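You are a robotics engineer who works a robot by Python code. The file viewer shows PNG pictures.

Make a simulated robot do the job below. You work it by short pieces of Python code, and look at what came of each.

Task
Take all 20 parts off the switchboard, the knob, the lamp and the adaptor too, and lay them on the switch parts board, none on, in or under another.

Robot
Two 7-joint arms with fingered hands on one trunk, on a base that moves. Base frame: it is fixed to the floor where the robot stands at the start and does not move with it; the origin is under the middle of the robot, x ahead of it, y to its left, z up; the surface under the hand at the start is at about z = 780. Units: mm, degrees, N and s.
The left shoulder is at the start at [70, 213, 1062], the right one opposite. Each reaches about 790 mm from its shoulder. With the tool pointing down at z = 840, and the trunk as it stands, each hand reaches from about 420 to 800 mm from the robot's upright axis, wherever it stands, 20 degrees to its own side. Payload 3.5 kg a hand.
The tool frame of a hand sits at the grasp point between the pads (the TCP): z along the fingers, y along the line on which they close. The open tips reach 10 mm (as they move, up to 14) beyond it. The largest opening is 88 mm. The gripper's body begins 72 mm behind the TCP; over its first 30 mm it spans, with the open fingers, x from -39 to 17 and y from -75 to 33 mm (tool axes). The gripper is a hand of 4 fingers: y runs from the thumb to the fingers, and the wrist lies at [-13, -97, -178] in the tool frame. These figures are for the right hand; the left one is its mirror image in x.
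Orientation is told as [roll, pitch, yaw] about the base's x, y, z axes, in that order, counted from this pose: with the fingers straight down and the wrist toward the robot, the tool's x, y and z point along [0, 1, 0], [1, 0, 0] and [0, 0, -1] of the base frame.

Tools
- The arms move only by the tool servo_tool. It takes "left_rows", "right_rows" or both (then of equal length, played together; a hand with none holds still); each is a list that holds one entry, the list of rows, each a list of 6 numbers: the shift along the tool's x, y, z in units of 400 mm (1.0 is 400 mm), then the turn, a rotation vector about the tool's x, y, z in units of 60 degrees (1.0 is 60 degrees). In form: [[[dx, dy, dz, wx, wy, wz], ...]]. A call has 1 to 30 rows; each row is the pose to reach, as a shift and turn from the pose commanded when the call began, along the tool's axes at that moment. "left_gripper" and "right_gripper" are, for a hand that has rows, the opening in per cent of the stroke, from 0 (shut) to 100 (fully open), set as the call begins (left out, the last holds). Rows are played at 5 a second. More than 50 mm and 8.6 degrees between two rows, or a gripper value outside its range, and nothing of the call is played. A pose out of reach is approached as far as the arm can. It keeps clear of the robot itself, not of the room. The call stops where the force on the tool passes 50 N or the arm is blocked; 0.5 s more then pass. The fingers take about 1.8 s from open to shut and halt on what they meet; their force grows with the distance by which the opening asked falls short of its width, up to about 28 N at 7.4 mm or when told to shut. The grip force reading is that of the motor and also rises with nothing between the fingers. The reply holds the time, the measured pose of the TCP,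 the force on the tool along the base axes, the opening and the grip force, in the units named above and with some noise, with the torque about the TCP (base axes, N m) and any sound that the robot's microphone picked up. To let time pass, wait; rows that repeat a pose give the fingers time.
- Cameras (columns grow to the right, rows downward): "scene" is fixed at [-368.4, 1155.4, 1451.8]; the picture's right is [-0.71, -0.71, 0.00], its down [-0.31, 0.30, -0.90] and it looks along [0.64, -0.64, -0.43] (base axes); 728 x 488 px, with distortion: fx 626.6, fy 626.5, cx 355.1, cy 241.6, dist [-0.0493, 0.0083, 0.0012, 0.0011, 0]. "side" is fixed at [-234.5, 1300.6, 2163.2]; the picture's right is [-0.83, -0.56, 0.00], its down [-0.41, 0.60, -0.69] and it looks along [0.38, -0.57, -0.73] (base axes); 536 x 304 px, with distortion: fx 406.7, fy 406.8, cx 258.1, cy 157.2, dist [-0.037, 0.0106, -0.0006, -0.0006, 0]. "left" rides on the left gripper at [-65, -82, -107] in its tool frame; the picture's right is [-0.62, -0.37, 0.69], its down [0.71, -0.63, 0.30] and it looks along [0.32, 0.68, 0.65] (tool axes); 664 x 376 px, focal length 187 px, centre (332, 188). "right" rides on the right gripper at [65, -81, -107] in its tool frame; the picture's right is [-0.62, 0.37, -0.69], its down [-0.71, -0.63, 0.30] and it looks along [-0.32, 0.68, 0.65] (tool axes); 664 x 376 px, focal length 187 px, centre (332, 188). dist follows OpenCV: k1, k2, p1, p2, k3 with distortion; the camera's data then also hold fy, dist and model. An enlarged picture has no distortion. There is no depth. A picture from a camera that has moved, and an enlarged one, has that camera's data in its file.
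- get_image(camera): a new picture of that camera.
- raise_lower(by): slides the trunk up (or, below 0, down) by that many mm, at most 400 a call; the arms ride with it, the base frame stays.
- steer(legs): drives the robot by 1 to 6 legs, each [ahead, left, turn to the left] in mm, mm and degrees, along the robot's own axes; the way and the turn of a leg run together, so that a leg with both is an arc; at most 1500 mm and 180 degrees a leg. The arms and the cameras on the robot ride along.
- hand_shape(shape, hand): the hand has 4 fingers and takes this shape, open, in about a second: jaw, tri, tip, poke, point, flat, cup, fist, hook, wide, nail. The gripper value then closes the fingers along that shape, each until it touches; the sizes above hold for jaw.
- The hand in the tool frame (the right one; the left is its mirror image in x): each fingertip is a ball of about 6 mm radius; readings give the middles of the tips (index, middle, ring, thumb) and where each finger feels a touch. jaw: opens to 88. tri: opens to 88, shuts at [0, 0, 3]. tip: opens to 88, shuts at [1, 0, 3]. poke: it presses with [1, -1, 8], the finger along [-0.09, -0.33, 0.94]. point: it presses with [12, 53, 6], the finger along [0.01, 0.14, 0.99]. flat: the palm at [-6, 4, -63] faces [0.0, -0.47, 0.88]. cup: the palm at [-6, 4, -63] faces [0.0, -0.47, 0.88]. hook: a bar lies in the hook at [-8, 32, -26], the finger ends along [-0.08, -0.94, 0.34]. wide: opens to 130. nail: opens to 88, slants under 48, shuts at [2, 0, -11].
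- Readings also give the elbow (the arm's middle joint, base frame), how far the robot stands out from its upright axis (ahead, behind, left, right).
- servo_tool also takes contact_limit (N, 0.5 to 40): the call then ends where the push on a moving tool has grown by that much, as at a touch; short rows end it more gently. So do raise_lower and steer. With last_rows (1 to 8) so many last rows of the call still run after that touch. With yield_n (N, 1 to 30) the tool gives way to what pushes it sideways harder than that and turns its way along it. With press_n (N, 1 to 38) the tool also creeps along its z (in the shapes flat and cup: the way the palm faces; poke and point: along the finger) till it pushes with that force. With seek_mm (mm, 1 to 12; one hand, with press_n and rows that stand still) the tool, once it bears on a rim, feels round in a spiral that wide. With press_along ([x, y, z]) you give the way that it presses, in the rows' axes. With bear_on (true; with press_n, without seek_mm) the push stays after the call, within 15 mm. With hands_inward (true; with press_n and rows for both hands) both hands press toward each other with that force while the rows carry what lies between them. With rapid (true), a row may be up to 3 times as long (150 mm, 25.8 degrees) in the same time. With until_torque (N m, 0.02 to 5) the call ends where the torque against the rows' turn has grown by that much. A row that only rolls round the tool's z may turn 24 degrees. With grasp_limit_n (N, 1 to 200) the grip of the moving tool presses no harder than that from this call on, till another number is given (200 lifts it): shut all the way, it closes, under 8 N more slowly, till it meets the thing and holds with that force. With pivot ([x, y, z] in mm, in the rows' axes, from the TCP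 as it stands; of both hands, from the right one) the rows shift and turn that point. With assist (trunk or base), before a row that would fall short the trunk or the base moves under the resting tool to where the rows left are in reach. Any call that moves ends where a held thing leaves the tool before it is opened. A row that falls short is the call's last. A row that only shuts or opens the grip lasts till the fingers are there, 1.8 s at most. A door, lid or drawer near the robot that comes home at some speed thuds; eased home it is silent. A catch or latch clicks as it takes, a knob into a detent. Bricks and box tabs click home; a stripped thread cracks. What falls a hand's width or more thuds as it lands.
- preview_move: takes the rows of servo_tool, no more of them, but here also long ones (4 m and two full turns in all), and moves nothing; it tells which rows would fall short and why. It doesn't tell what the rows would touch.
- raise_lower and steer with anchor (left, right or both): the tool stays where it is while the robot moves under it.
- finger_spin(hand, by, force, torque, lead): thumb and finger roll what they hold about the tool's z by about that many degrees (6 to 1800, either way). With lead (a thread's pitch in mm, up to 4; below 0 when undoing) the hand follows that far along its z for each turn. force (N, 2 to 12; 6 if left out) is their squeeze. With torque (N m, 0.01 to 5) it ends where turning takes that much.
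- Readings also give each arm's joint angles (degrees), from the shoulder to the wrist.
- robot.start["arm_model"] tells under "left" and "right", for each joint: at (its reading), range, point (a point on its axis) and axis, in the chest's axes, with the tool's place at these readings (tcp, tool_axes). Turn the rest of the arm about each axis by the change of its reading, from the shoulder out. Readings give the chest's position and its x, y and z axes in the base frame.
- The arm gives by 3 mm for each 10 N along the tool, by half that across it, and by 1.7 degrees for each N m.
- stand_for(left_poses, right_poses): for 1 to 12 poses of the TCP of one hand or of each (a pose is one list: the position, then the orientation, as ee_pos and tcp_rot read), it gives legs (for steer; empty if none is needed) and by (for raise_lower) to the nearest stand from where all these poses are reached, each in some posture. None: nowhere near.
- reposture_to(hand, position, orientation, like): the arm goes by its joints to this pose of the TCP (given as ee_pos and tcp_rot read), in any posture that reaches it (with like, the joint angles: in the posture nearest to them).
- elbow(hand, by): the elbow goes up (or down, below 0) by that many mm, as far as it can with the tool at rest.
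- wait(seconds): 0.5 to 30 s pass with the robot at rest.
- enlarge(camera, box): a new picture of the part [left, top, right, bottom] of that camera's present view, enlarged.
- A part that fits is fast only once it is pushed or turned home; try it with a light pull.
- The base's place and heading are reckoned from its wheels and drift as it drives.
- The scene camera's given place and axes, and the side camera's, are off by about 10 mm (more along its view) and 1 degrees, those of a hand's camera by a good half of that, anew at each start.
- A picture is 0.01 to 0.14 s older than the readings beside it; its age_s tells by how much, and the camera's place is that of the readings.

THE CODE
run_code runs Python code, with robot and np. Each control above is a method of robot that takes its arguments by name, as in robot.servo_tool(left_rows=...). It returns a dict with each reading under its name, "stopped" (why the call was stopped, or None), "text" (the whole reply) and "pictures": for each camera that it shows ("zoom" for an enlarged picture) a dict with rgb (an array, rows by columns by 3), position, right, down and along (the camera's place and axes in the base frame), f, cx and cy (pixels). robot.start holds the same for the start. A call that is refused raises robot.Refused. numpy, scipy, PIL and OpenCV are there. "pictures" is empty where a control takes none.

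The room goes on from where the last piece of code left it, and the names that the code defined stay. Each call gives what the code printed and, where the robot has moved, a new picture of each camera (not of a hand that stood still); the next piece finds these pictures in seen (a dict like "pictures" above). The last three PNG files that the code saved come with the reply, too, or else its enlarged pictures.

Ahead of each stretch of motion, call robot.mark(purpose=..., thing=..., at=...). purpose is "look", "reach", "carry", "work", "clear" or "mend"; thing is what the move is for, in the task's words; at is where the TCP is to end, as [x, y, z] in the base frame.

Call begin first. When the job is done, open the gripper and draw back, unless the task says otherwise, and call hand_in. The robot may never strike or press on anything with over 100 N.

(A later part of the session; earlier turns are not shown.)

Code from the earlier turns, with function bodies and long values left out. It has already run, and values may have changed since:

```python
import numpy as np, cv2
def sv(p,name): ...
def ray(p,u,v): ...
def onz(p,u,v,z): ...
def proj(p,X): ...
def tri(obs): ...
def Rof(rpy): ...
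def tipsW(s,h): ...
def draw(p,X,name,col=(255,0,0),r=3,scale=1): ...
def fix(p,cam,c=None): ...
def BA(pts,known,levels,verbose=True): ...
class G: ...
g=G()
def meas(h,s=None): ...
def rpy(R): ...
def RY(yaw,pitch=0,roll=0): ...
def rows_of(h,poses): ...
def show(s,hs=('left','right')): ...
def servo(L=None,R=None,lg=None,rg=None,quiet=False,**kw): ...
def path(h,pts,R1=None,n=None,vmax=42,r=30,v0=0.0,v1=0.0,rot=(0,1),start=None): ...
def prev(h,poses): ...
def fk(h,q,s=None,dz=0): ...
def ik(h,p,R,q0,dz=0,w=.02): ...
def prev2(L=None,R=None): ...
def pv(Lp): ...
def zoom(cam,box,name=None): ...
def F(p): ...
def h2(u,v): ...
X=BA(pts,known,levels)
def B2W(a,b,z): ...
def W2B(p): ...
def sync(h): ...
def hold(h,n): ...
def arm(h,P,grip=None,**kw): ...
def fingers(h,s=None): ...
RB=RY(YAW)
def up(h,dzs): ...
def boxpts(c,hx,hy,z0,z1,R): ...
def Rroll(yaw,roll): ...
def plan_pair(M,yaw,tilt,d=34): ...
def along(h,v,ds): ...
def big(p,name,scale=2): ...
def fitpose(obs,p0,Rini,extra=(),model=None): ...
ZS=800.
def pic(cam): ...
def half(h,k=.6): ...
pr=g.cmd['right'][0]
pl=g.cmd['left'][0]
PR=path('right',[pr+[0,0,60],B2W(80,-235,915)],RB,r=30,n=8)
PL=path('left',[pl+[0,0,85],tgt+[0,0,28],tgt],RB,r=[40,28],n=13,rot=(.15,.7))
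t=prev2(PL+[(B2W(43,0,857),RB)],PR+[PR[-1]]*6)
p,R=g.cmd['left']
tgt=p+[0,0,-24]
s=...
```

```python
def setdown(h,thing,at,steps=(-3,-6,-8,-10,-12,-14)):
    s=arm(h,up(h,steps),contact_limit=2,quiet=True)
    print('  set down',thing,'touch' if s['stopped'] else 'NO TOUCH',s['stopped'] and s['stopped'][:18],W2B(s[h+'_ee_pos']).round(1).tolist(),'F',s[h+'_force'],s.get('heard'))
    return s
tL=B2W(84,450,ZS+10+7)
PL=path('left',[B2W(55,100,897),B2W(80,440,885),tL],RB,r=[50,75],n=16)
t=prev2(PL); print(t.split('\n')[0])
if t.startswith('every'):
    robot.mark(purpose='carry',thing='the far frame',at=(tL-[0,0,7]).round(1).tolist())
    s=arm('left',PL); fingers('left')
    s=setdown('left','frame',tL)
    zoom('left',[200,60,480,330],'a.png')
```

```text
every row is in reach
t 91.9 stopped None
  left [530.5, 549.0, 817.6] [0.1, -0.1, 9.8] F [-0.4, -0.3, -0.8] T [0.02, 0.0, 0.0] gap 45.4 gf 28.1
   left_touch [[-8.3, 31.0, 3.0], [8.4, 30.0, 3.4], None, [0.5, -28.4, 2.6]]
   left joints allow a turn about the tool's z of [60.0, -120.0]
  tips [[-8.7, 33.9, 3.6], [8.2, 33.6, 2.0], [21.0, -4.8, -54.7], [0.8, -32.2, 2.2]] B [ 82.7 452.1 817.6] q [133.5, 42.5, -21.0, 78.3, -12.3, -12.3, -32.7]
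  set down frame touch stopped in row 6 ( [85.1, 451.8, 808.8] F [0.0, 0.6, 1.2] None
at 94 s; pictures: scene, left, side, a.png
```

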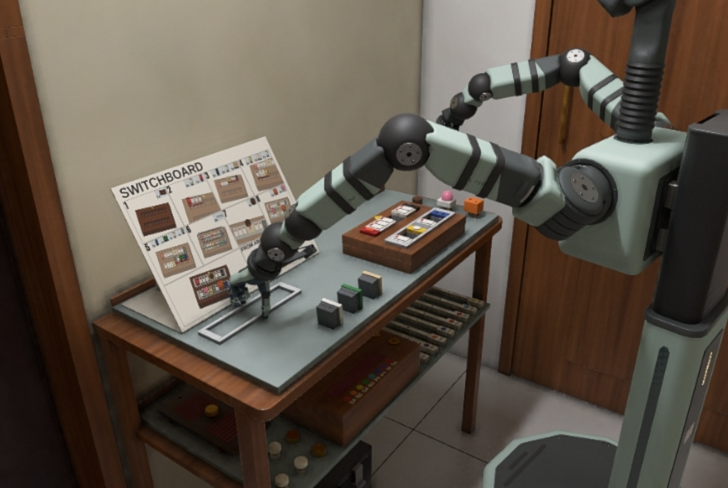

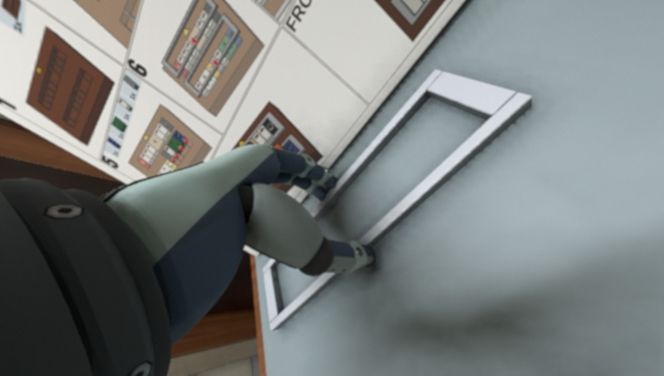

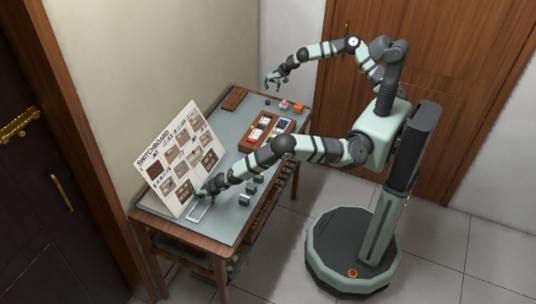

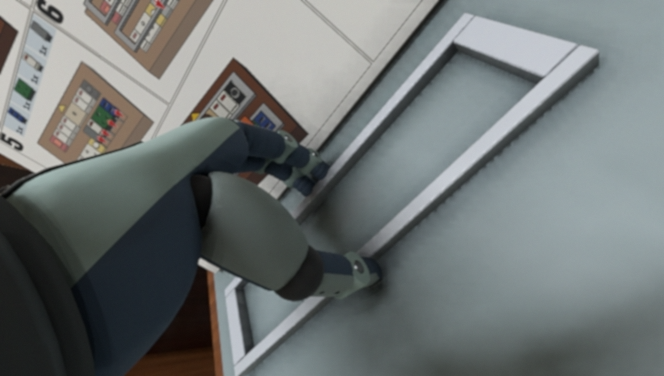

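```python
pl=g.cmd['left'][0]
tgt=B2W(-43,0,866)
PL=path('left',[pl+[-8,0,85],tgt+[0,0,40],tgt],RB,r=[55,35],n=17)
t=prev2(PL+[(B2W(-43,0,857),RB),(B2W(-43,0,895),RB)]); print(t.split('\n')[0])
if t.startswith('every'):
    robot.mark(purpose='clear',thing='the far frame',at=(pl+[0,0,60]).round(1).tolist())
    s=arm('left',hold('left',1),81)
    robot.mark(purpose='reach',thing='the near frame',at=B2W(-43,0,858).round(1).tolist())
    s=arm('left',PL); fingers('left')
    if not s['stopped'] and np.linalg.norm(meas('left')[0]-tgt)<4.5:
        s=arm('left',up('left',[-3,-6,-8,-10,-12]),contact_limit=2); fingers('left')
        if abs(s['left_ee_pos'][2]-858)<2.5:
            s=arm('left',hold('left',1),0); fingers('left')
            if s['left_finger_gap']>44 and not s['stopped']:
                robot.mark(purpose='work',thing='the near frame',at=(g.cmd['left'][0]+[0,0,30]).round(1).tolist())
                s=arm('left',up('left',[2,4.5,7.5,11,15,20,26,30])); fingers('left')
zoom('scene',[338,185,468,277],'a.png')
```

```text
every row is in reach
t 96.2 stopped None
  left [531.1, 547.9, 807.8] [0.2, -0.1, 9.9] F [0.3, -0.1, 0.3] T [0.02, -0.05, 0.01] gap 71.2 gf 0.0
   left_mean force [-0.13, -0.03, 0.67]
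   left_touch [None, [9.3, 45.4, 10.5], None, None]
   right_mean force [-0.04, -0.04, 0.16]
   left joints allow a turn about the tool's z of [60.0, -120.0]
t 100.6 stopped None
  left [479.0, 80.0, 865.4] [0.1, 0.3, 9.5] F [0.4, 0.7, -0.3] T [0.03, -0.01, 0.0] gap 69.9 gf 0.1
   left joints allow a turn about the tool's z of [240.0, -10.0]
  tips [[-6.8, 41.5, 3.2], [6.9, 42.6, 2.3], [20.7, -5.9, -47.4], [0.1, -43.2, 1.7]] B [-46.6  -1.7 865.4] q [147.3, -9.4, 29.2, 121.0, 29.5, 5.5, 31.2]
t 102.0 stopped stopped in row 5 (left hand): the force on the tool changed by as much as was asked; the commanded pose now lies on the row's line, as far along as the tool got
  left [480.4, 80.0, 858.4] [0.2, 0.3, 9.5] F [0.4, 0.1, 0.5] T [-0.03, 0.0, 0.02] gap 69.8 gf 0.1
   left joints allow a turn about the tool's z of [240.0, -10.0]
   stopped in row 5 (left hand) the force on the tool changed by as much as was asked; the commanded pose now lies on the row's line, as far along as the tool got
  tips [[-6.8, 41.5, 3.2], [6.9, 42.6, 2.3], [20.7, -5.9, -47.4], [0.1, -43.2, 1.7]] B [-45.2  -1.9 858.4] q [146.1, -10.0, 29.0, 120.8, 29.6, 6.5, 31.6]
t 103.5 stopped None
  left [478.9, 80.7, 856.9] [0.1, 0.3, 9.4] F [0.5, 0.0, 0.1] T [-0.02, 0.03, 0.02] gap 47.8 gf 27.9
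   left_mean force [0.93, -0.1, 0.68]
   left_touch [[-7.3, 33.7, 2.7], [8.2, 32.8, 3.7], None, [-0.4, -27.2, 2.9]]
   right_mean force [0.06, 0.13, 0.19]
   left joints allow a turn about the tool's z of [240.0, -10.0]
  tips [[-7.8, 35.7, 2.4], [8.7, 36.1, 3.4], [20.7, -6.6, -51.1], [0.2, -30.4, 2.8]] B [-46.6  -1.  856.9] q [146.1, -9.8, 28.9, 120.9, 29.5, 6.5, 31.5]
t 105.5 stopped None
  left [477.7, 79.8, 888.3] [0.2, 0.2, 9.5] F [-0.4, -0.9, 0.1] T [0.0, 0.0, 0.0] gap 46.2 gf 28.2
   left_touch [[-8.0, 33.9, 2.6], [7.7, 32.8, 2.6], None, [-1.0, -26.7, 3.6]]
   left joints allow a turn about the tool's z of [240.0, -20.0]
   heard pop
  tips [[-7.8, 35.7, 2.4], [8.7, 36.1, 3.4], [21.9, -4.0, -54.7], [0.2, -30.4, 2.8]] B [-47.9  -1.6 888.3] q [151.0, -7.9, 30.1, 121.1, 29.4, 1.8, 29.8]
at 106 s; pictures: scene, left, side, a.png
```

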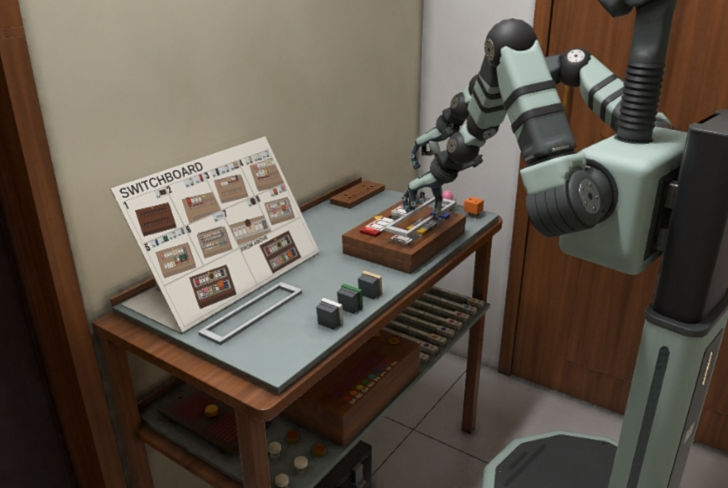

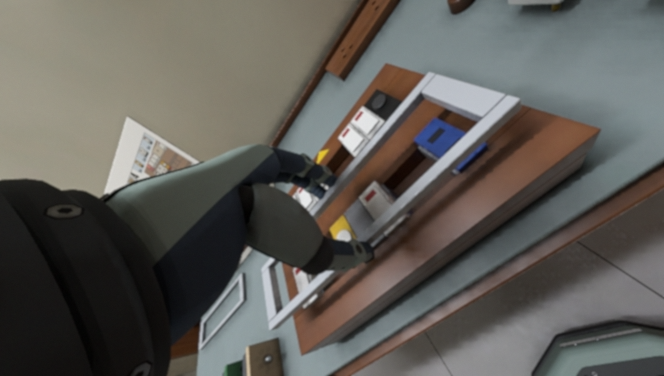

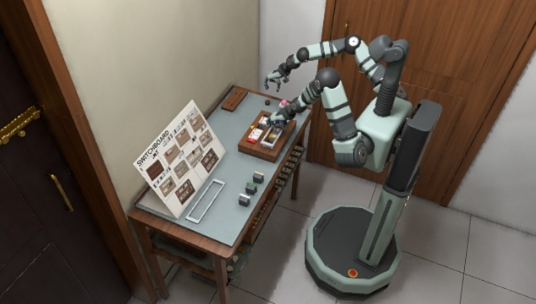

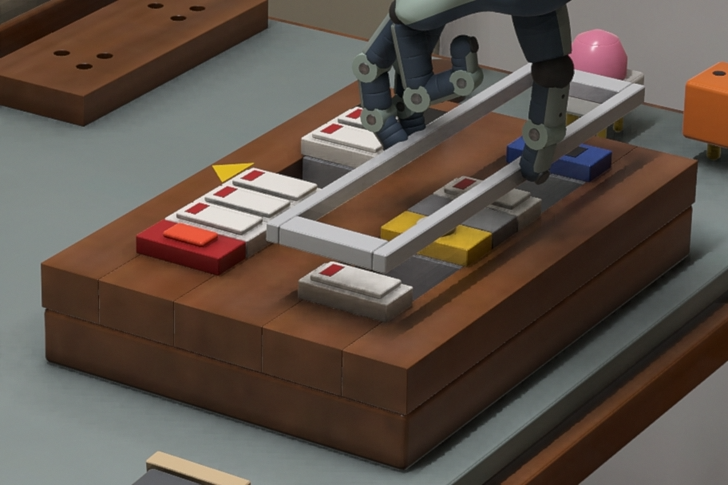

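```python
half('left',.8)
tL=B2W(1,452,ZS+9+7)
PL=path('left',[B2W(-25,100,897),B2W(3,440,888),tL],RB,r=[50,70],n=16)
t=prev2(PL); print(t.split('\n')[0])
if t.startswith('every'):
    robot.mark(purpose='carry',thing='the near frame',at=(tL-[0,0,7]).round(1).tolist())
    s=arm('left',PL); fingers('left')
    s=setdown('left','frame',tL)
    zoom('left',[200,60,560,360],'a.png')
```

```text
every row is in reach
t 109.2 stopped None
  left [451.9, 537.4, 813.7] [-0.2, -0.2, 9.5] F [0.0, -0.1, 0.1] T [-0.01, 0.0, 0.05] gap 46.0 gf 27.9
   left_touch [[-7.4, 33.8, 3.0], [7.9, 33.8, 3.5], None, [0.4, -26.1, 1.6]]
   left joints allow a turn about the tool's z of [110.0, -180.0]
  tips [[-7.6, 36.1, 2.5], [8.7, 36.1, 3.4], [21.9, -4.0, -54.7], [0.4, -30.0, 2.4]] B [  3.3 453.8 813.7] q [151.0, 46.4, -33.4, 97.7, -11.6, -4.4, -43.9]
  set down frame touch stopped in row 5 ( [4.3, 454.3, 807.7] F [-0.8, -0.4, 1.4] None
at 111 s; pictures: scene, left, side, a.png
```

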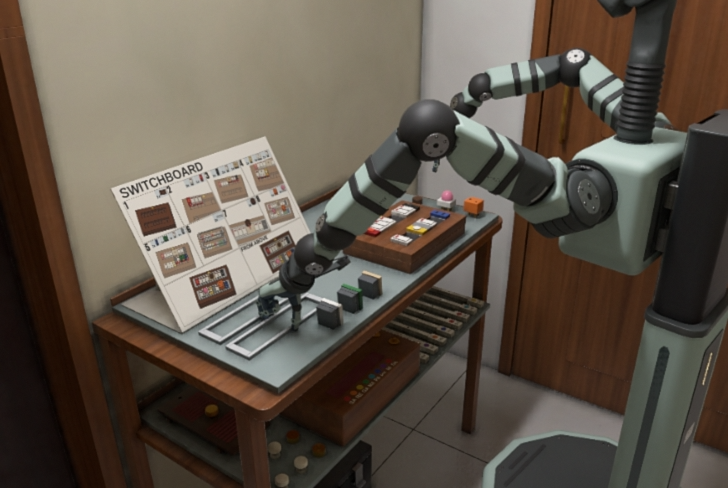

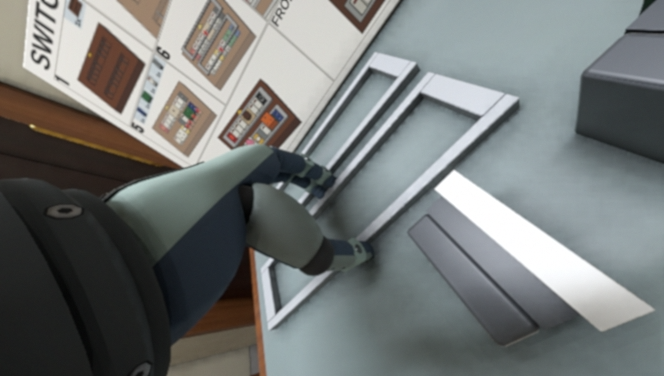

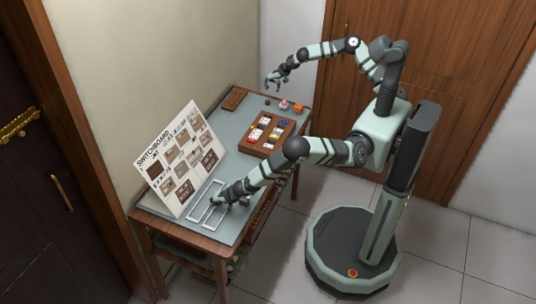

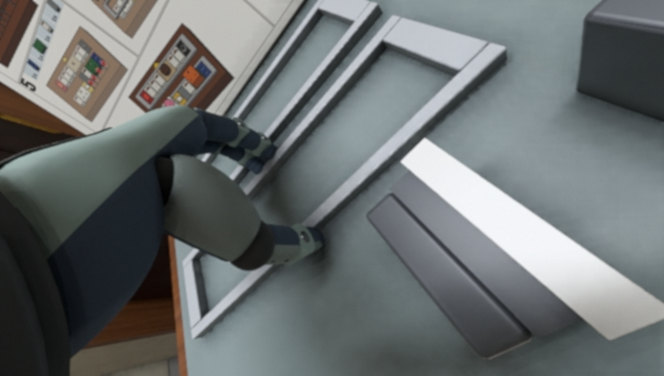

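```python
pl=g.cmd['left'][0]
tgt=B2W(43,92,885)
PL=path('left',[pl+[0,0,95],tgt+[0,0,18],tgt],RB,r=[50,18],n=15)
t=prev2(PL+[(B2W(43,92,857),RB),(B2W(43,92,900),RB)]); print(t.split('\n')[0])
if t.startswith('every'):
    robot.mark(purpose='clear',thing='the near frame',at=(pl+[0,0,60]).round(1).tolist())
    s=arm('left',hold('left',1),80)
    robot.mark(purpose='reach',thing='the red module',at=B2W(43,92,858).round(1).tolist())
    s=arm('left',PL); fingers('left')
    g.s=robot.hand_shape(shape='tip',hand='left'); show(g.s,['left']); fingers('left')
zoom('scene',[190,260,400,370],'a.png')
L13=zoom('left',[270,100,560,330]); draw(F(L13),[B2W(43+sa*22.4,b+sb*11.2,857) for b in (92,69,46,23) for sa in(-1,1) for sb in (-1,1)]+list(tipsW(g.s,'left')),'b.png',scale=2,r=3)
```

```text
every row is in reach
t 113.5 stopped None
  left [450.8, 536.5, 807.4] [-0.2, -0.2, 9.5] F [-0.4, 0.0, 0.0] T [-0.02, -0.01, 0.01] gap 69.7 gf 0.0
   left_mean force [-0.06, -0.17, 0.36]
   right_mean force [0.05, 0.01, -0.01]
   left joints allow a turn about the tool's z of [110.0, -180.0]
t 117.6 stopped None
  left [550.8, 183.9, 883.4] [0.0, 0.1, 9.5] F [-0.6, 0.9, -1.3] T [-0.02, 0.04, 0.01] gap 69.7 gf 0.1
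   left joints allow a turn about the tool's z of [130.0, -50.0]
  tips [[-7.2, 41.0, 2.6], [9.0, 42.2, 3.3], [21.1, -6.5, -47.5], [0.6, -42.5, 2.8]] B [ 41.6  88.7 883.4] q [145.8, -4.0, 5.4, 111.0, 9.6, 1.4, 13.5]
t 118.5 stopped None
  left [550.8, 184.0, 883.4] [0.0, 0.1, 9.5] F [-0.4, -0.8, 0.0] T [-0.01, -0.01, -0.01] gap 81.0 gf 0.0
  tips [[-0.4, 48.3, 1.5], [7.3, -2.5, -37.8], [21.1, -6.5, -47.5], [-0.4, -50.7, 1.1]] B [ 41.6  88.8 883.4] q [145.8, -4.0, 5.4, 111.0, 9.6, 1.4, 13.5]
at 120 s; pictures: scene, left, side, a.png, b.png
```

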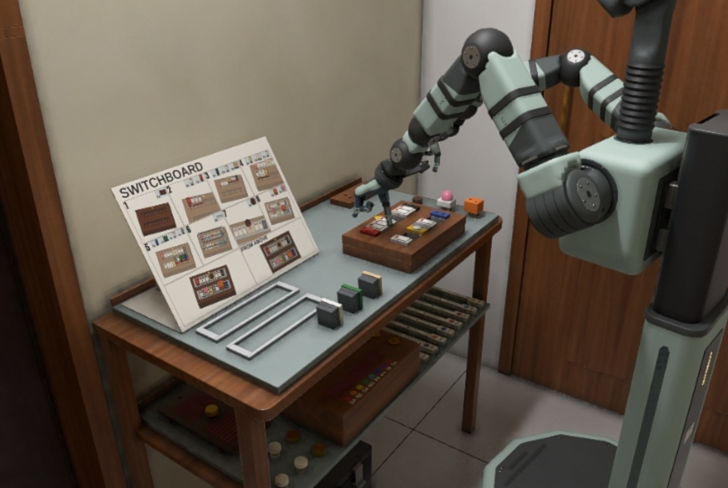

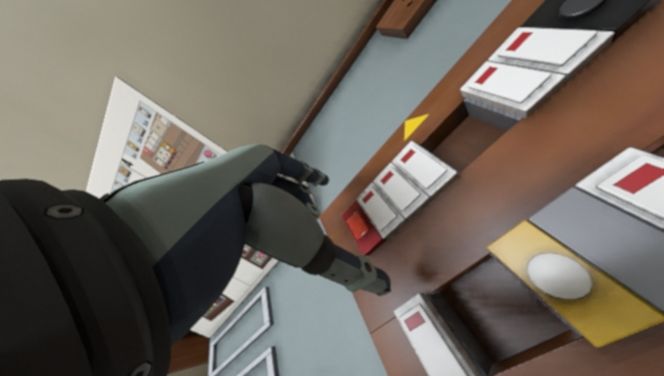

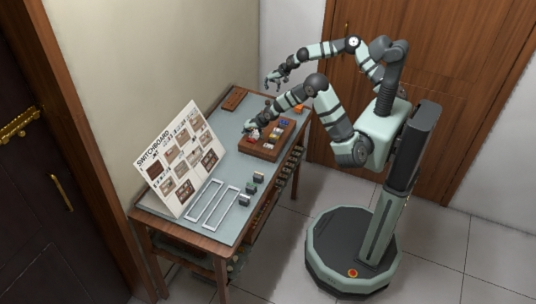

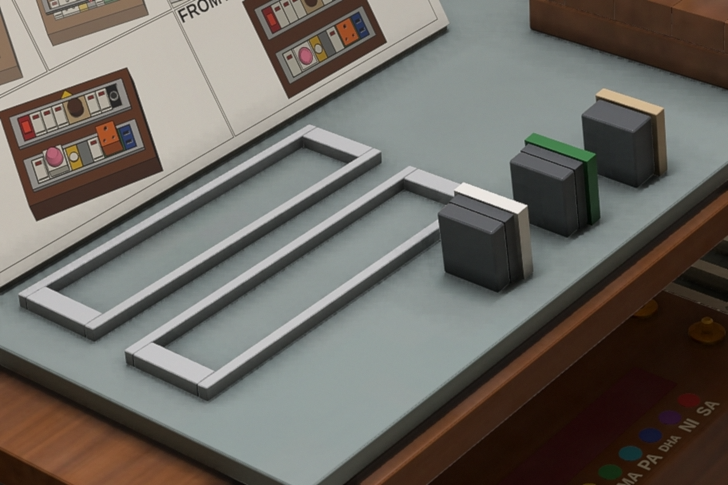

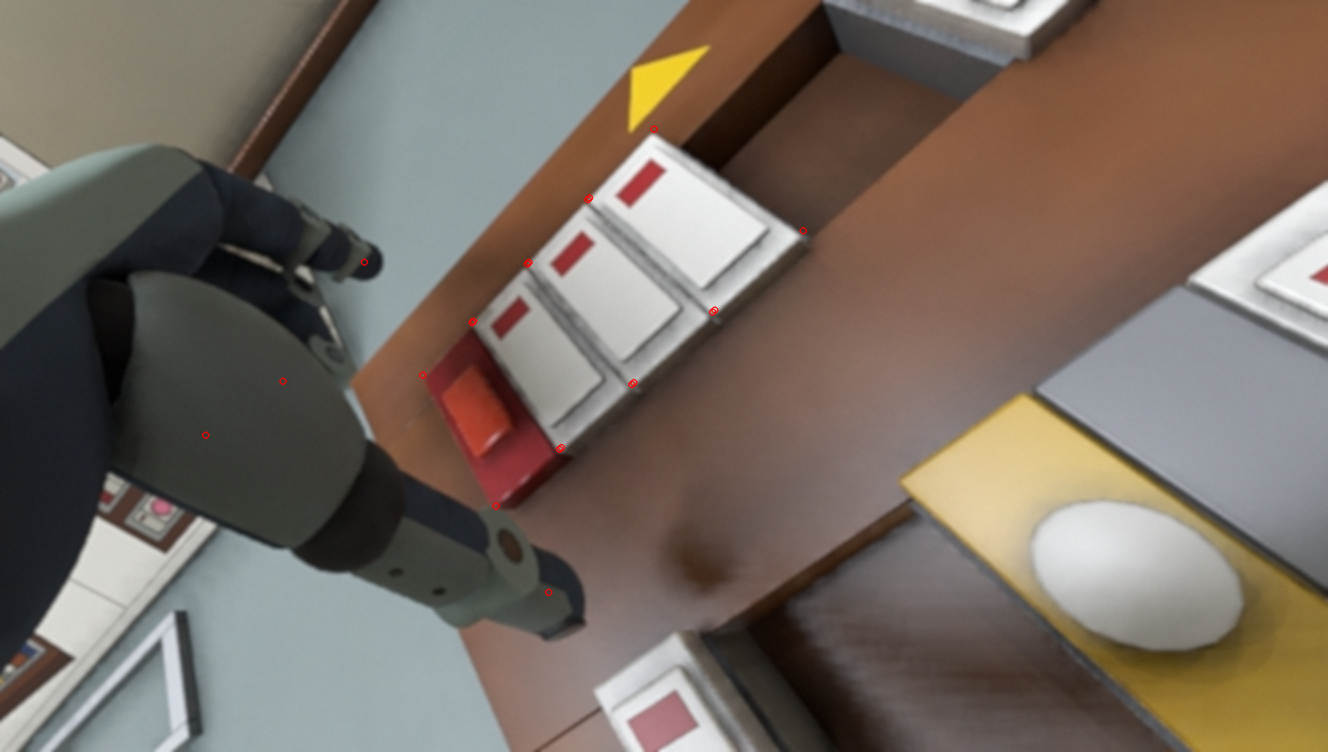

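```python
OPEN=66
def pinch(h,a_,b_,name,zmin=866,pull=(2,5,9,14,20,27,33,37)):
    """from just above the module: down to the face, shut, pull straight up"""
    half(h,.9)
    tgt=B2W(a_,b_,865); z0=g.cmd[h][0][2]
    P=path(h,[tgt],RB,n=max(2,int(np.ceil((z0-865)/5))),v1=.6)
    P+=[(tgt-[0,0,d],RB) for d in (2.5,4.5,6.5,8.5,10.5)]
    s=arm(h,P,OPEN,contact_limit=2,quiet=True)
    B=W2B(s[h+'_ee_pos']); print(name,'down',B.round(1).tolist(),s['stopped'] and s['stopped'][:18],'gap',s[h+'_finger_gap'],s.get(h+'_touch'))
    if abs(B[2]-857.8)>2.6 or abs(B[1]-b_)>3.5 or abs(B[0]-a_)>4: print('  !! off'); return False
    s=arm(h,hold(h,1),0,quiet=True)
    print('  shut gap',s[h+'_finger_gap'],'gf',s[h+'_finger_force'],'touch',s.get(h+'_touch'),'F',s.get(h+'_mean force'))
    if s['stopped'] or s[h+'_finger_gap']<26: print('  !! grip'); return False
    robot.mark(purpose='work',thing=name,at=(g.cmd[h][0]+[0,0,pull[-1]]).round(1).tolist())
    s=arm(h,up(h,pull),quiet=True)
    print('  pulled',s['stopped'],s.get('heard'),'gap',s[h+'_finger_gap'],'gf',s[h+'_finger_force'],'touch',s.get(h+'_touch'),'F',s[h+'_force'])
    return (not s['stopped']) and s[h+'_finger_gap']>24 and 'pop' in str(s.get('heard'))
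ok=pinch('left',43,92,'the red module'); print(ok)
zoom('scene',[338,175,438,260],'a.png'); zoom('left',[260,130,440,290],'b.png')
```

```text
the red module down [42.9, 92.2, 858.4] stopped in row 9 ( gap 58.9 None
  shut gap 39.3 gf 27.6 touch [[1.6, 22.7, 4.3], None, None, [0.0, -22.8, 3.4]] F [0.16, -0.14, 1.01]
  pulled None pop gap 32.7 gf 27.9 touch [[0.0, 21.9, 2.7], None, None, [-0.2, -23.2, 1.7]] F [-0.2, 0.1, -0.6]
True
at 127 s; pictures: scene, left, side, a.png, b.png
```

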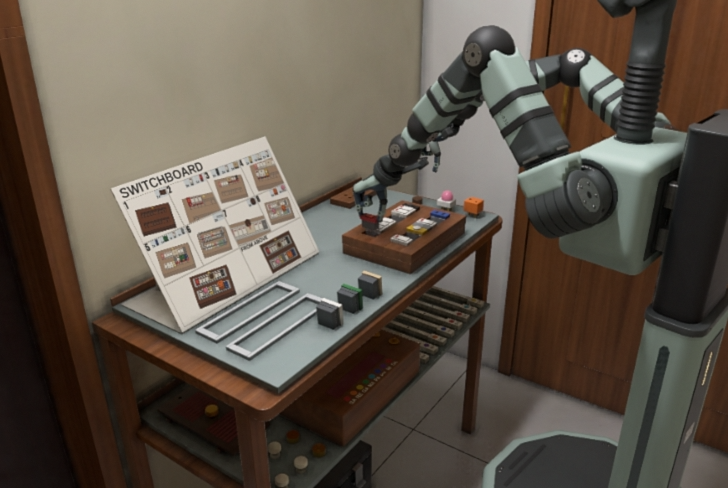

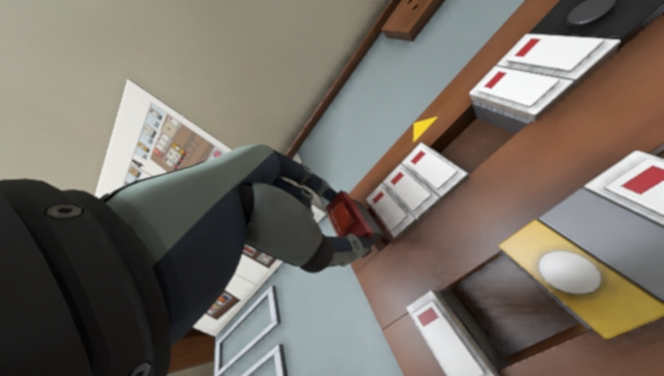

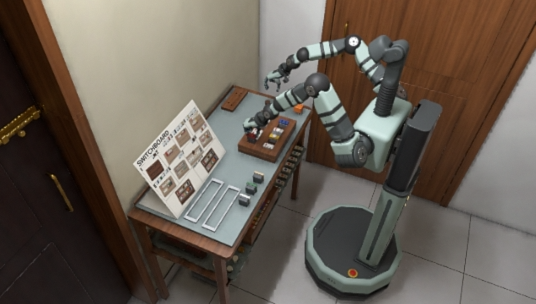

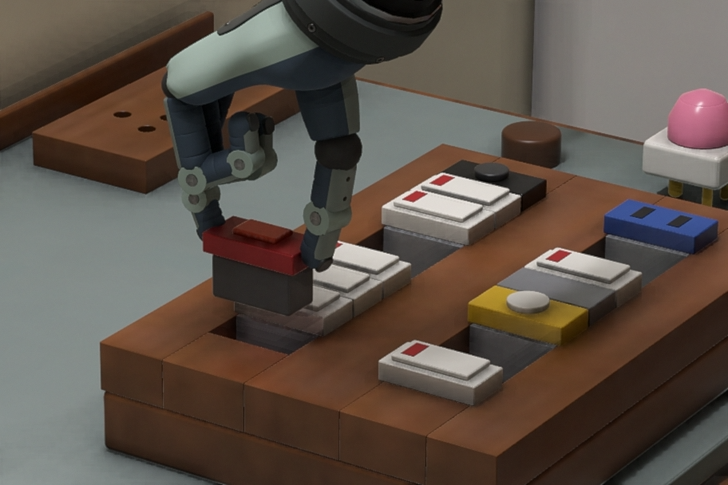

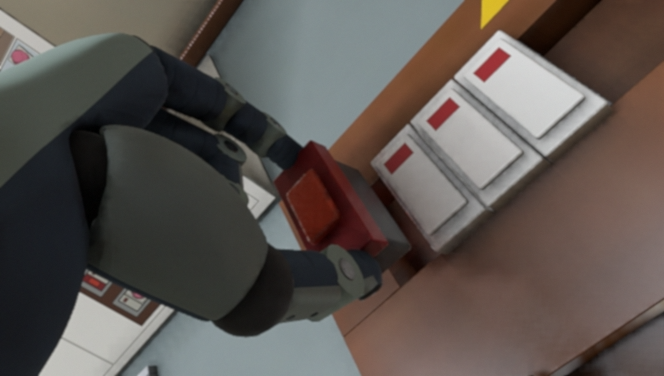

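```python
def carry(h,a_,b_,name,zt=829.5):
    """from above the switchboard to a spot on the parts board, down to a touch"""
    half(h,.7)
    p=g.cmd[h][0]; tgt=B2W(a_,b_,zt+7)
    room=abs(b_)-134-12
    P=path(h,[np.array([tgt[0],tgt[1],max(p[2],894)]),tgt],RB,r=min(50,max(22,room*.8)),vmax=40)
    t=prev(h,P)
    if not t.startswith('every'): print(t); return False
    robot.mark(purpose='carry',thing=name,at=B2W(a_,b_,zt).round(1).tolist())
    s=arm(h,P,quiet=True)
    print('  carried',W2B(s[h+'_ee_pos']).round(1).tolist(),s['stopped'],s.get('heard'),'gap',s[h+'_finger_gap'])
    if s['stopped'] or s[h+'_finger_gap']<24: return False
    s=setdown(h,name,tgt)
    return bool(s['stopped']) and abs(s[h+'_ee_pos'][2]-zt)<4.5
ok=carry('left',88,265,'the red module'); print(ok)
zoom('scene',[270,220,370,300],'a.png'); zoom('left',[260,130,440,290],'b.png')
```

```text
carried [88.7, 265.6, 836.0] None None gap 32.7
  set down the red module touch stopped in row 6 ( [88.0, 264.6, 828.9] F [0.1, -0.2, 0.9] None
True
at 132 s; pictures: scene, left, side, a.png, b.png
```

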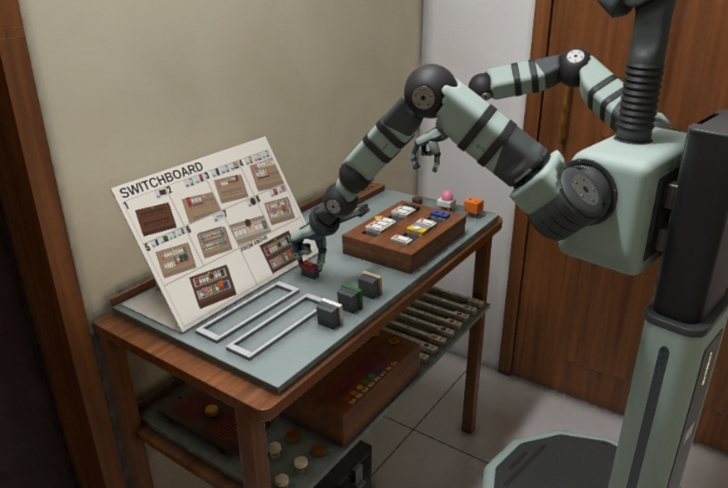

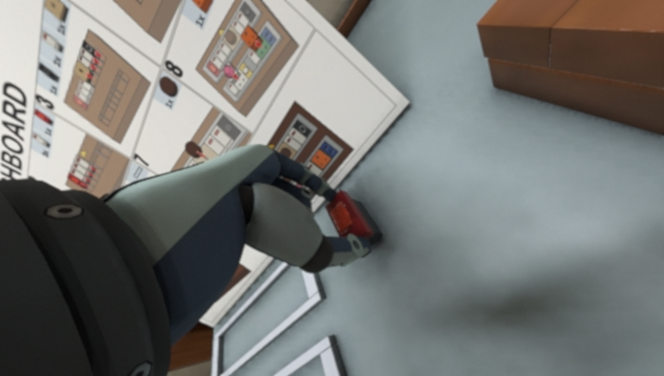

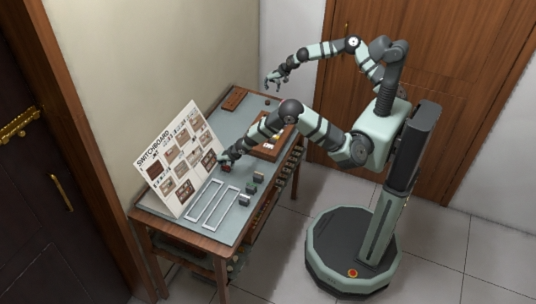

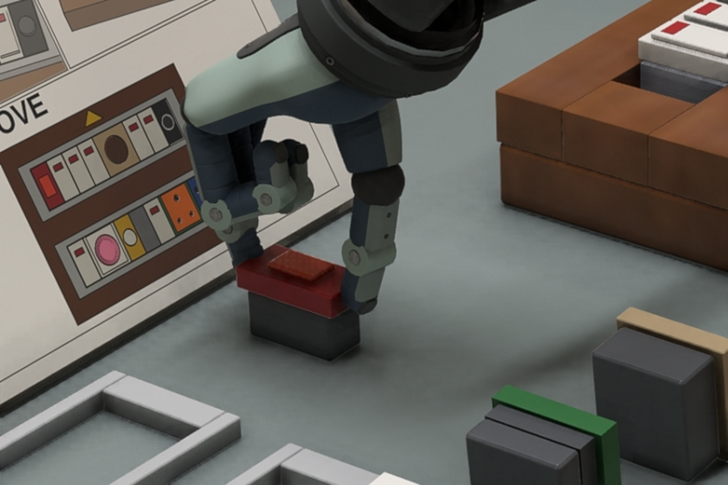

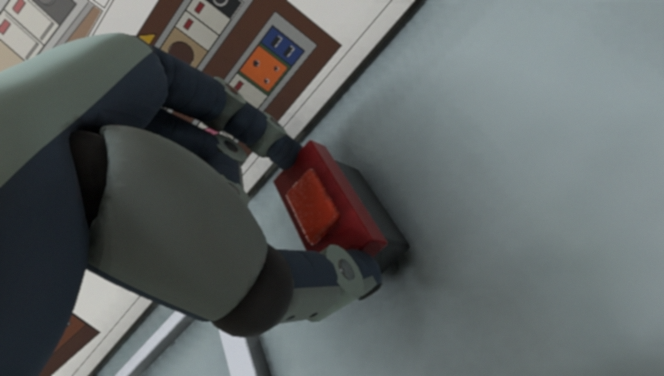

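```python
def goover(h,a_,b_,name,last):
    """let go of what stands on the parts board and go over the next module"""
    p=g.cmd[h][0]; tgt=B2W(a_,b_,876); b0=W2B(p)[1]
    room=abs(b0)-134-8
    P=path(h,[np.array([p[0],p[1],890.]),tgt+[0,0,14],tgt],RB,r=[min(40,max(22,room*.6)),14],vmax=40)
    t=prev(h,P+[(B2W(a_,b_,857),RB),(B2W(a_,b_,897),RB)])
    if not t.startswith('every'): print(t); return False
    robot.mark(purpose='clear',thing=last,at=[round(p[0],1),round(p[1],1),880])
    s=arm(h,hold(h,1),OPEN,quiet=True)
    robot.mark(purpose='reach',thing=name,at=B2W(a_,b_,858).round(1).tolist())
    s=arm(h,P,quiet=True)
    B=W2B(s[h+'_ee_pos']); print('over',name,B.round(1).tolist(),s[h+'_tcp_rot'],s['stopped'],s.get('heard'),'q',s[h+'_joint angles'])
    return (not s['stopped']) and np.linalg.norm(B-[a_,b_,876])<6.5
def cycle(h,src,dst,name,last):
    return goover(h,*src,name,last) and pinch(h,*src,name) and carry(h,*dst,name)
ok=cycle('left',(43,69),(88,222),'a white switch module','the red module'); print(ok)
zoom('scene',[280,190,470,310],'a.png'); zoom('left',[240,120,460,320],'b.png')
```

```text
over a white switch module [42.8, 70.3, 875.8] [0.1, 0.1, 9.7] None None q [144.0, -6.1, 7.6, 109.4, 11.2, 1.4, 16.2]
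a white switch module down [41.4, 67.5, 857.3] stopped in row 8 ( gap 57.5 None
  shut gap 33.9 gf 28.2 touch [[-1.0, 22.9, 3.2], None, None, [-0.2, -22.2, 1.5]] F [0.27, 0.18, 0.7]
  pulled None pop gap 33.5 gf 27.5 touch [[-0.8, 24.0, 2.8], None, None, [0.1, -21.4, 2.3]] F [1.0, -0.3, -0.4]
  carried [88.2, 221.7, 836.6] None None gap 33.6
  set down a white switch module touch stopped in row 5 ( [86.5, 223.5, 828.6] F [1.4, -0.3, 0.2] None
True
at 145 s; pictures: scene, left, side, a.png, b.png
```

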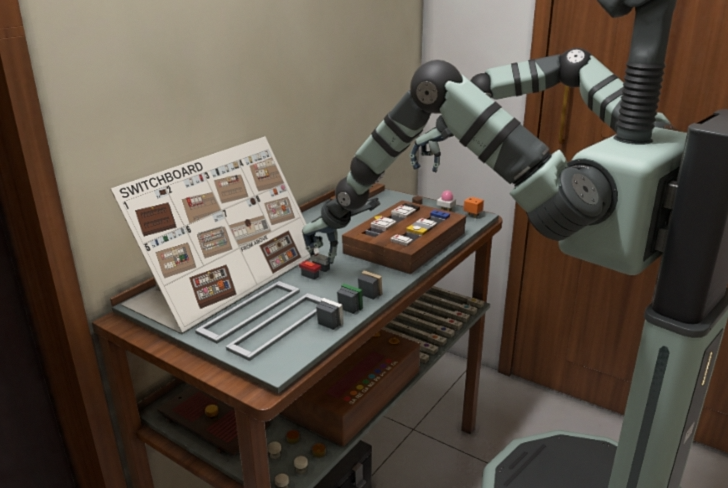

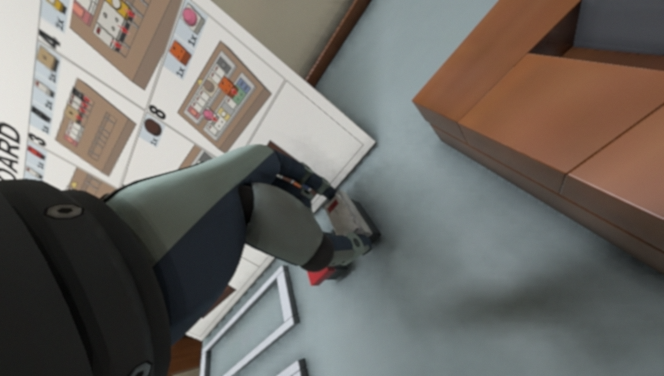

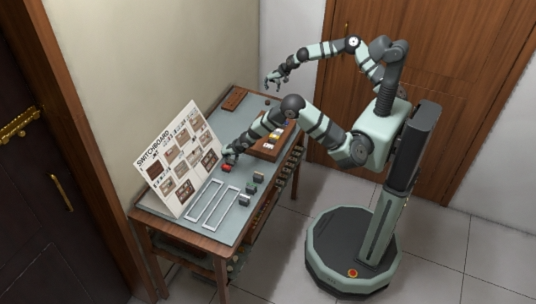

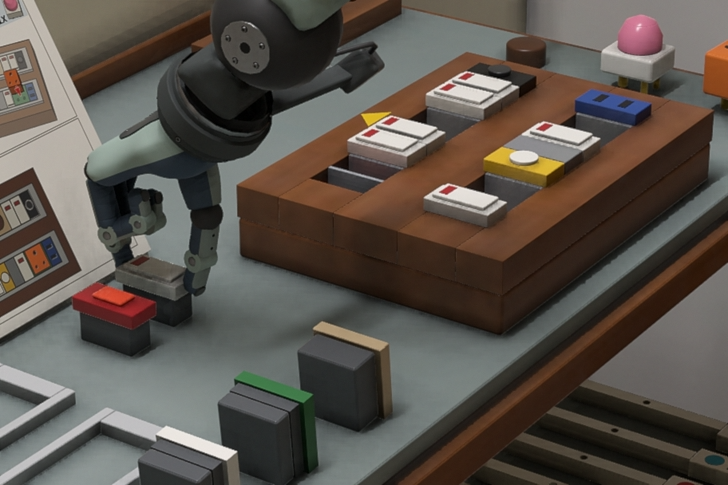

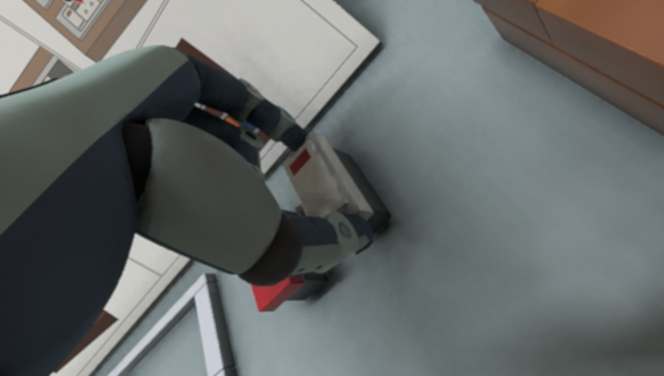

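```python
ok=cycle('left',(43,46),(88,180),'a white switch module','a white switch module'); print(ok)
if ok: ok=cycle('left',(43,23),(16,265),'a white switch module','a white switch module'); print(ok)
zoom('scene',[280,190,470,310],'a.png'); zoom('left',[240,80,520,320],'b.png')
```

```text
over a white switch module [44.6, 46.3, 876.5] [0.0, -0.1, 9.7] None None q [143.2, -8.5, 10.2, 106.9, 13.1, -0.6, 18.9]
a white switch module down [43.8, 45.1, 857.1] stopped in row 8 ( gap 57.3 None
  shut gap 43.2 gf 4.0 touch [[-1.3, 27.1, 7.8], None, None, [-1.1, -23.0, 1.7]] F [0.31, 0.03, 1.18]
  pulled None pop gap 33.6 gf 28.4 touch [[0.5, 22.7, 2.8], None, None, [0.0, -22.6, 1.9]] F [-0.2, 0.4, 0.2]
  carried [87.5, 178.4, 834.3] None None gap 33.6
  set down a white switch module touch stopped in row 5 ( [88.0, 178.9, 828.4] F [1.0, 0.3, 1.0] None
True
over a white switch module [42.6, 22.0, 874.9] [-0.3, 0.2, 9.5] None None q [142.4, -10.6, 12.7, 104.8, 14.7, -2.0, 21.0]
a white switch module down [42.8, 22.8, 857.9] stopped in row 8 ( gap 58.2 None
  shut gap 38.8 gf 27.7 touch [[1.1, 24.0, 3.4], None, None, [-0.4, -21.2, 1.6]] F [0.39, -0.16, 1.18]
  pulled None pop gap 32.5 gf 28.4 touch [[1.1, 23.5, 2.8], None, None, [0.4, -22.3, 3.0]] F [-0.5, 0.0, -1.4]
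  carried [16.7, 266.7, 838.8] None None gap 32.7
  set down a white switch module touch stopped in row 6 ( [16.0, 265.1, 827.6] F [0.2, -0.5, 0.3] None
True
at 174 s; pictures: scene, left, side, a.png, b.png
```

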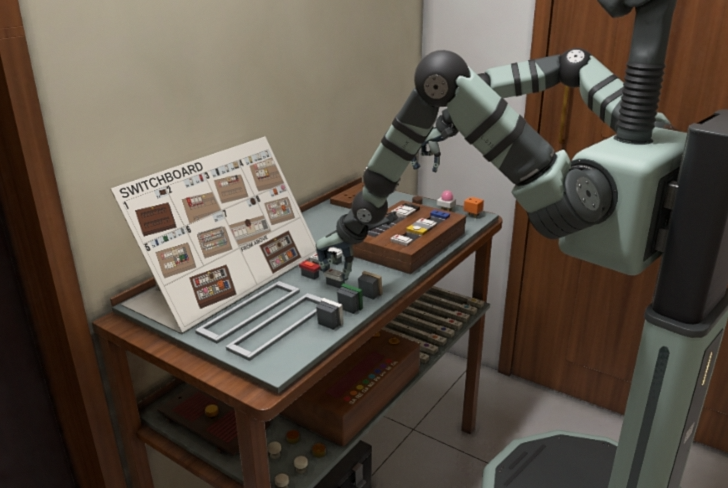

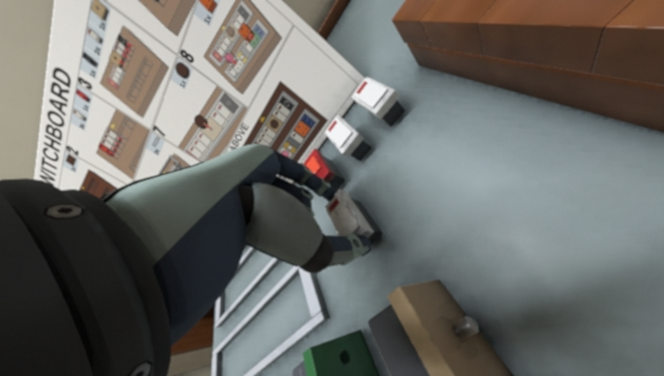

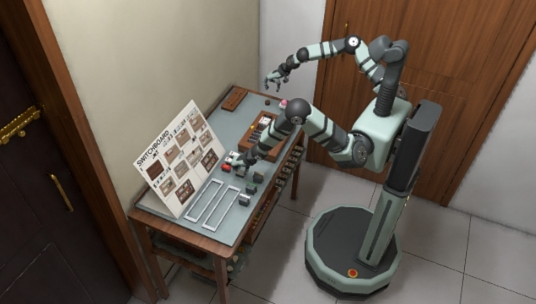

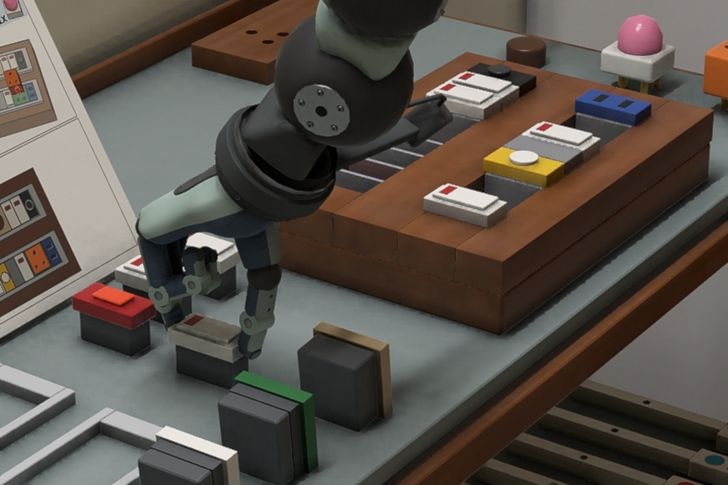

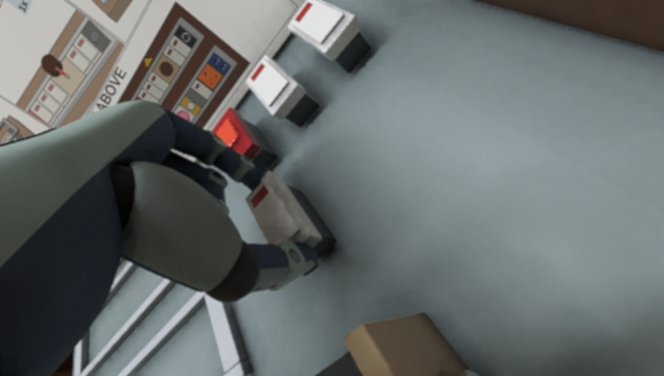

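```python
def pinch(h,a_,b_,name,pull=(2,5,9,14,20,27,33,37)):
    half(h,.7)
    tgt=B2W(a_,b_,865); z0=g.cmd[h][0][2]
    P=path(h,[tgt],RB,n=max(2,int(np.ceil((z0-865)/5))),v1=.6)
    P+=[(tgt-[0,0,d],RB) for d in (2.5,4.5,6.5,8.5,10.5)]
    s=arm(h,P,OPEN,contact_limit=2,quiet=True)
    B=W2B(s[h+'_ee_pos']); print(name,'down',B.round(1).tolist(),s['stopped'] and s['stopped'][:18],'gap',s[h+'_finger_gap'],s.get(h+'_touch'))
    if abs(B[2]-857.8)>2.6 or abs(B[1]-b_)>3.8 or abs(B[0]-a_)>4: print('  !! off'); return False
    s=arm(h,hold(h,1),0,quiet=True)
    print('  shut gap',s[h+'_finger_gap'],'gf',s[h+'_finger_force'],'touch',s.get(h+'_touch'),'F',s.get(h+'_mean force'))
    if s['stopped'] or s[h+'_finger_gap']<26: print('  !! grip'); return False
    if s[h+'_finger_force']<15: pull=(.5,.7)+tuple(pull)
    robot.mark(purpose='work',thing=name,at=(g.cmd[h][0]+[0,0,pull[-1]]).round(1).tolist())
    s=arm(h,up(h,pull),quiet=True)
    print('  pulled',s['stopped'],s.get('heard'),'gap',s[h+'_finger_gap'],'gf',s[h+'_finger_force'],'touch',s.get(h+'_touch'),'F',s[h+'_force'])
    return (not s['stopped']) and s[h+'_finger_gap']>24 and 'pop' in str(s.get('heard'))
ok=cycle('left',(-43,92),(16,222),'a white switch module','a white switch module'); print(ok)
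if ok: ok=cycle('left',(-43,23),(16,180),'the yellow module','a white switch module'); print(ok)
zoom('scene',[280,190,470,310],'a.png'); zoom('left',[240,80,520,320],'b.png')
```

```text
over a white switch module [-44.1, 91.1, 876.5] [0.3, 0.0, 9.7] None None q [154.4, -6.8, 9.4, 130.6, 11.4, 11.7, 20.5]
a white switch module down [-43.2, 92.1, 859.0] stopped in row 8 ( gap 43.8 [[-0.7, 23.7, 4.4], None, None, [-0.2, -22.6, 3.1]]
  shut gap 33.7 gf 27.9 touch [[1.0, 23.5, 3.2], None, None, [-0.3, -22.4, 2.7]] F [-1.07, -0.43, 0.95]
  pulled None pop gap 32.5 gf 28.1 touch [[1.1, 22.7, 2.7], None, None, [2.3, -22.1, 1.9]] F [0.5, 0.3, 0.1]
  carried [17.0, 224.0, 835.8] None None gap 32.7
  set down a white switch module touch stopped in row 5 ( [17.6, 221.4, 826.6] F [-1.1, 0.5, 0.5] None
True
over the yellow module [-43.6, 26.0, 875.1] [-0.2, 0.1, 9.6] None None q [151.3, -8.7, 23.4, 124.2, 23.2, 6.2, 28.9]
the yellow module down [-42.5, 21.9, 857.4] stopped in row 8 ( gap 59.4 [[-2.3, 38.7, 8.9], None, None, None]
  shut gap 48.7 gf 0.1 touch [[-1.9, 30.3, 9.6], None, None, [-3.0, -35.2, 10.0]] F [0.09, 0.05, 1.49]
  pulled None pop gap 33.6 gf 28.3 touch [[-0.2, 23.4, 3.5], None, None, [-0.2, -21.9, 3.1]] F [0.5, 0.0, 0.1]
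  carried [15.6, 180.5, 836.3] None None gap 33.6
  set down the yellow module touch stopped in row 6 ( [15.8, 179.6, 828.2] F [0.1, 0.0, 0.6] None
True
at 202 s; pictures: scene, left, side, a.png, b.png
```

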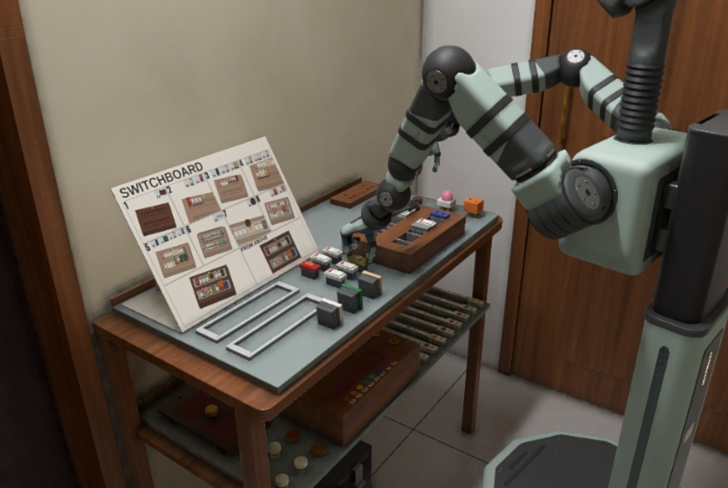

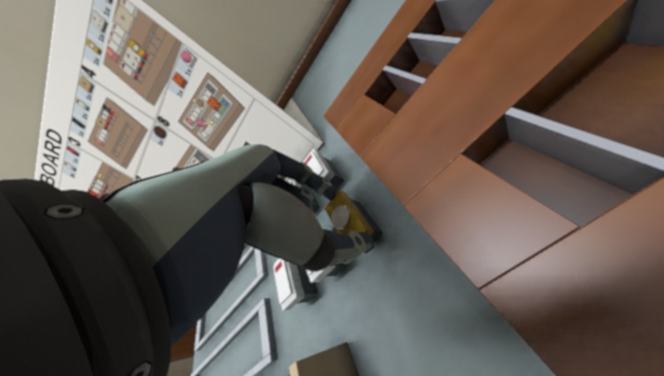

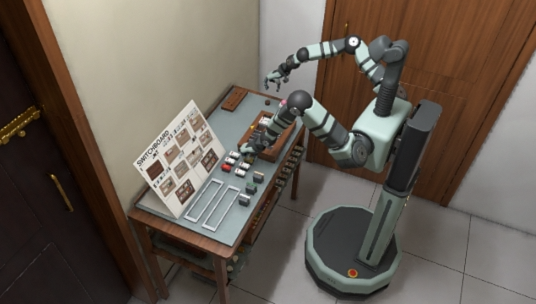

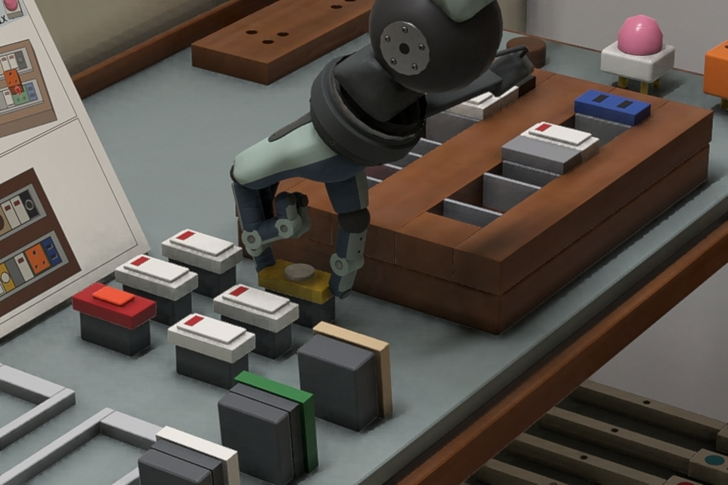

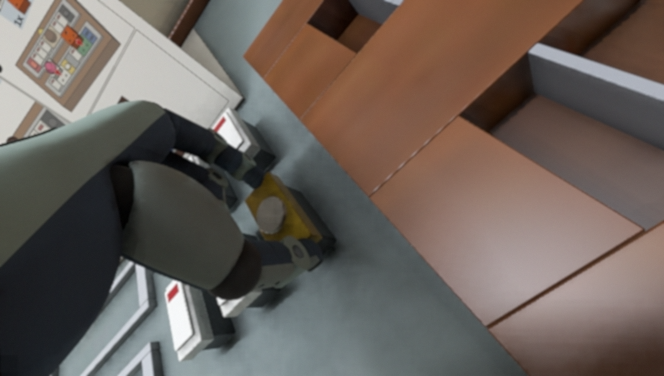

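```python
ok=cycle('left',(-43,0),(-62,186),'the grey blank module','the yellow module'); print(ok)
zoom('scene',[280,190,470,310],'a.png'); zoom('left',[240,80,520,320],'b.png')
```

```text
over the grey blank module [-43.9, 2.9, 874.3] [0.1, 0.1, 9.6] None None q [149.0, -8.8, 28.4, 120.9, 28.4, 4.0, 30.2]
the grey blank module down [-41.1, -0.8, 857.4] stopped in row 7 ( gap 59.2 None
  shut gap 34.0 gf 28.0 touch [[-0.7, 22.4, 3.7], None, None, [-0.3, -23.6, 3.4]] F [0.44, 0.31, 1.78]
  pulled None pop gap 32.3 gf 28.0 touch [[0.7, 22.2, 3.7], None, None, [0.6, -23.2, 1.4]] F [0.4, 0.3, -0.8]
  carried [-63.5, 186.7, 836.3] None None gap 32.3
  set down the grey blank module touch stopped in row 5 ( [-62.9, 186.1, 827.0] F [0.6, 0.1, 0.3] None
True
at 217 s; pictures: scene, left, side, a.png, b.png
```

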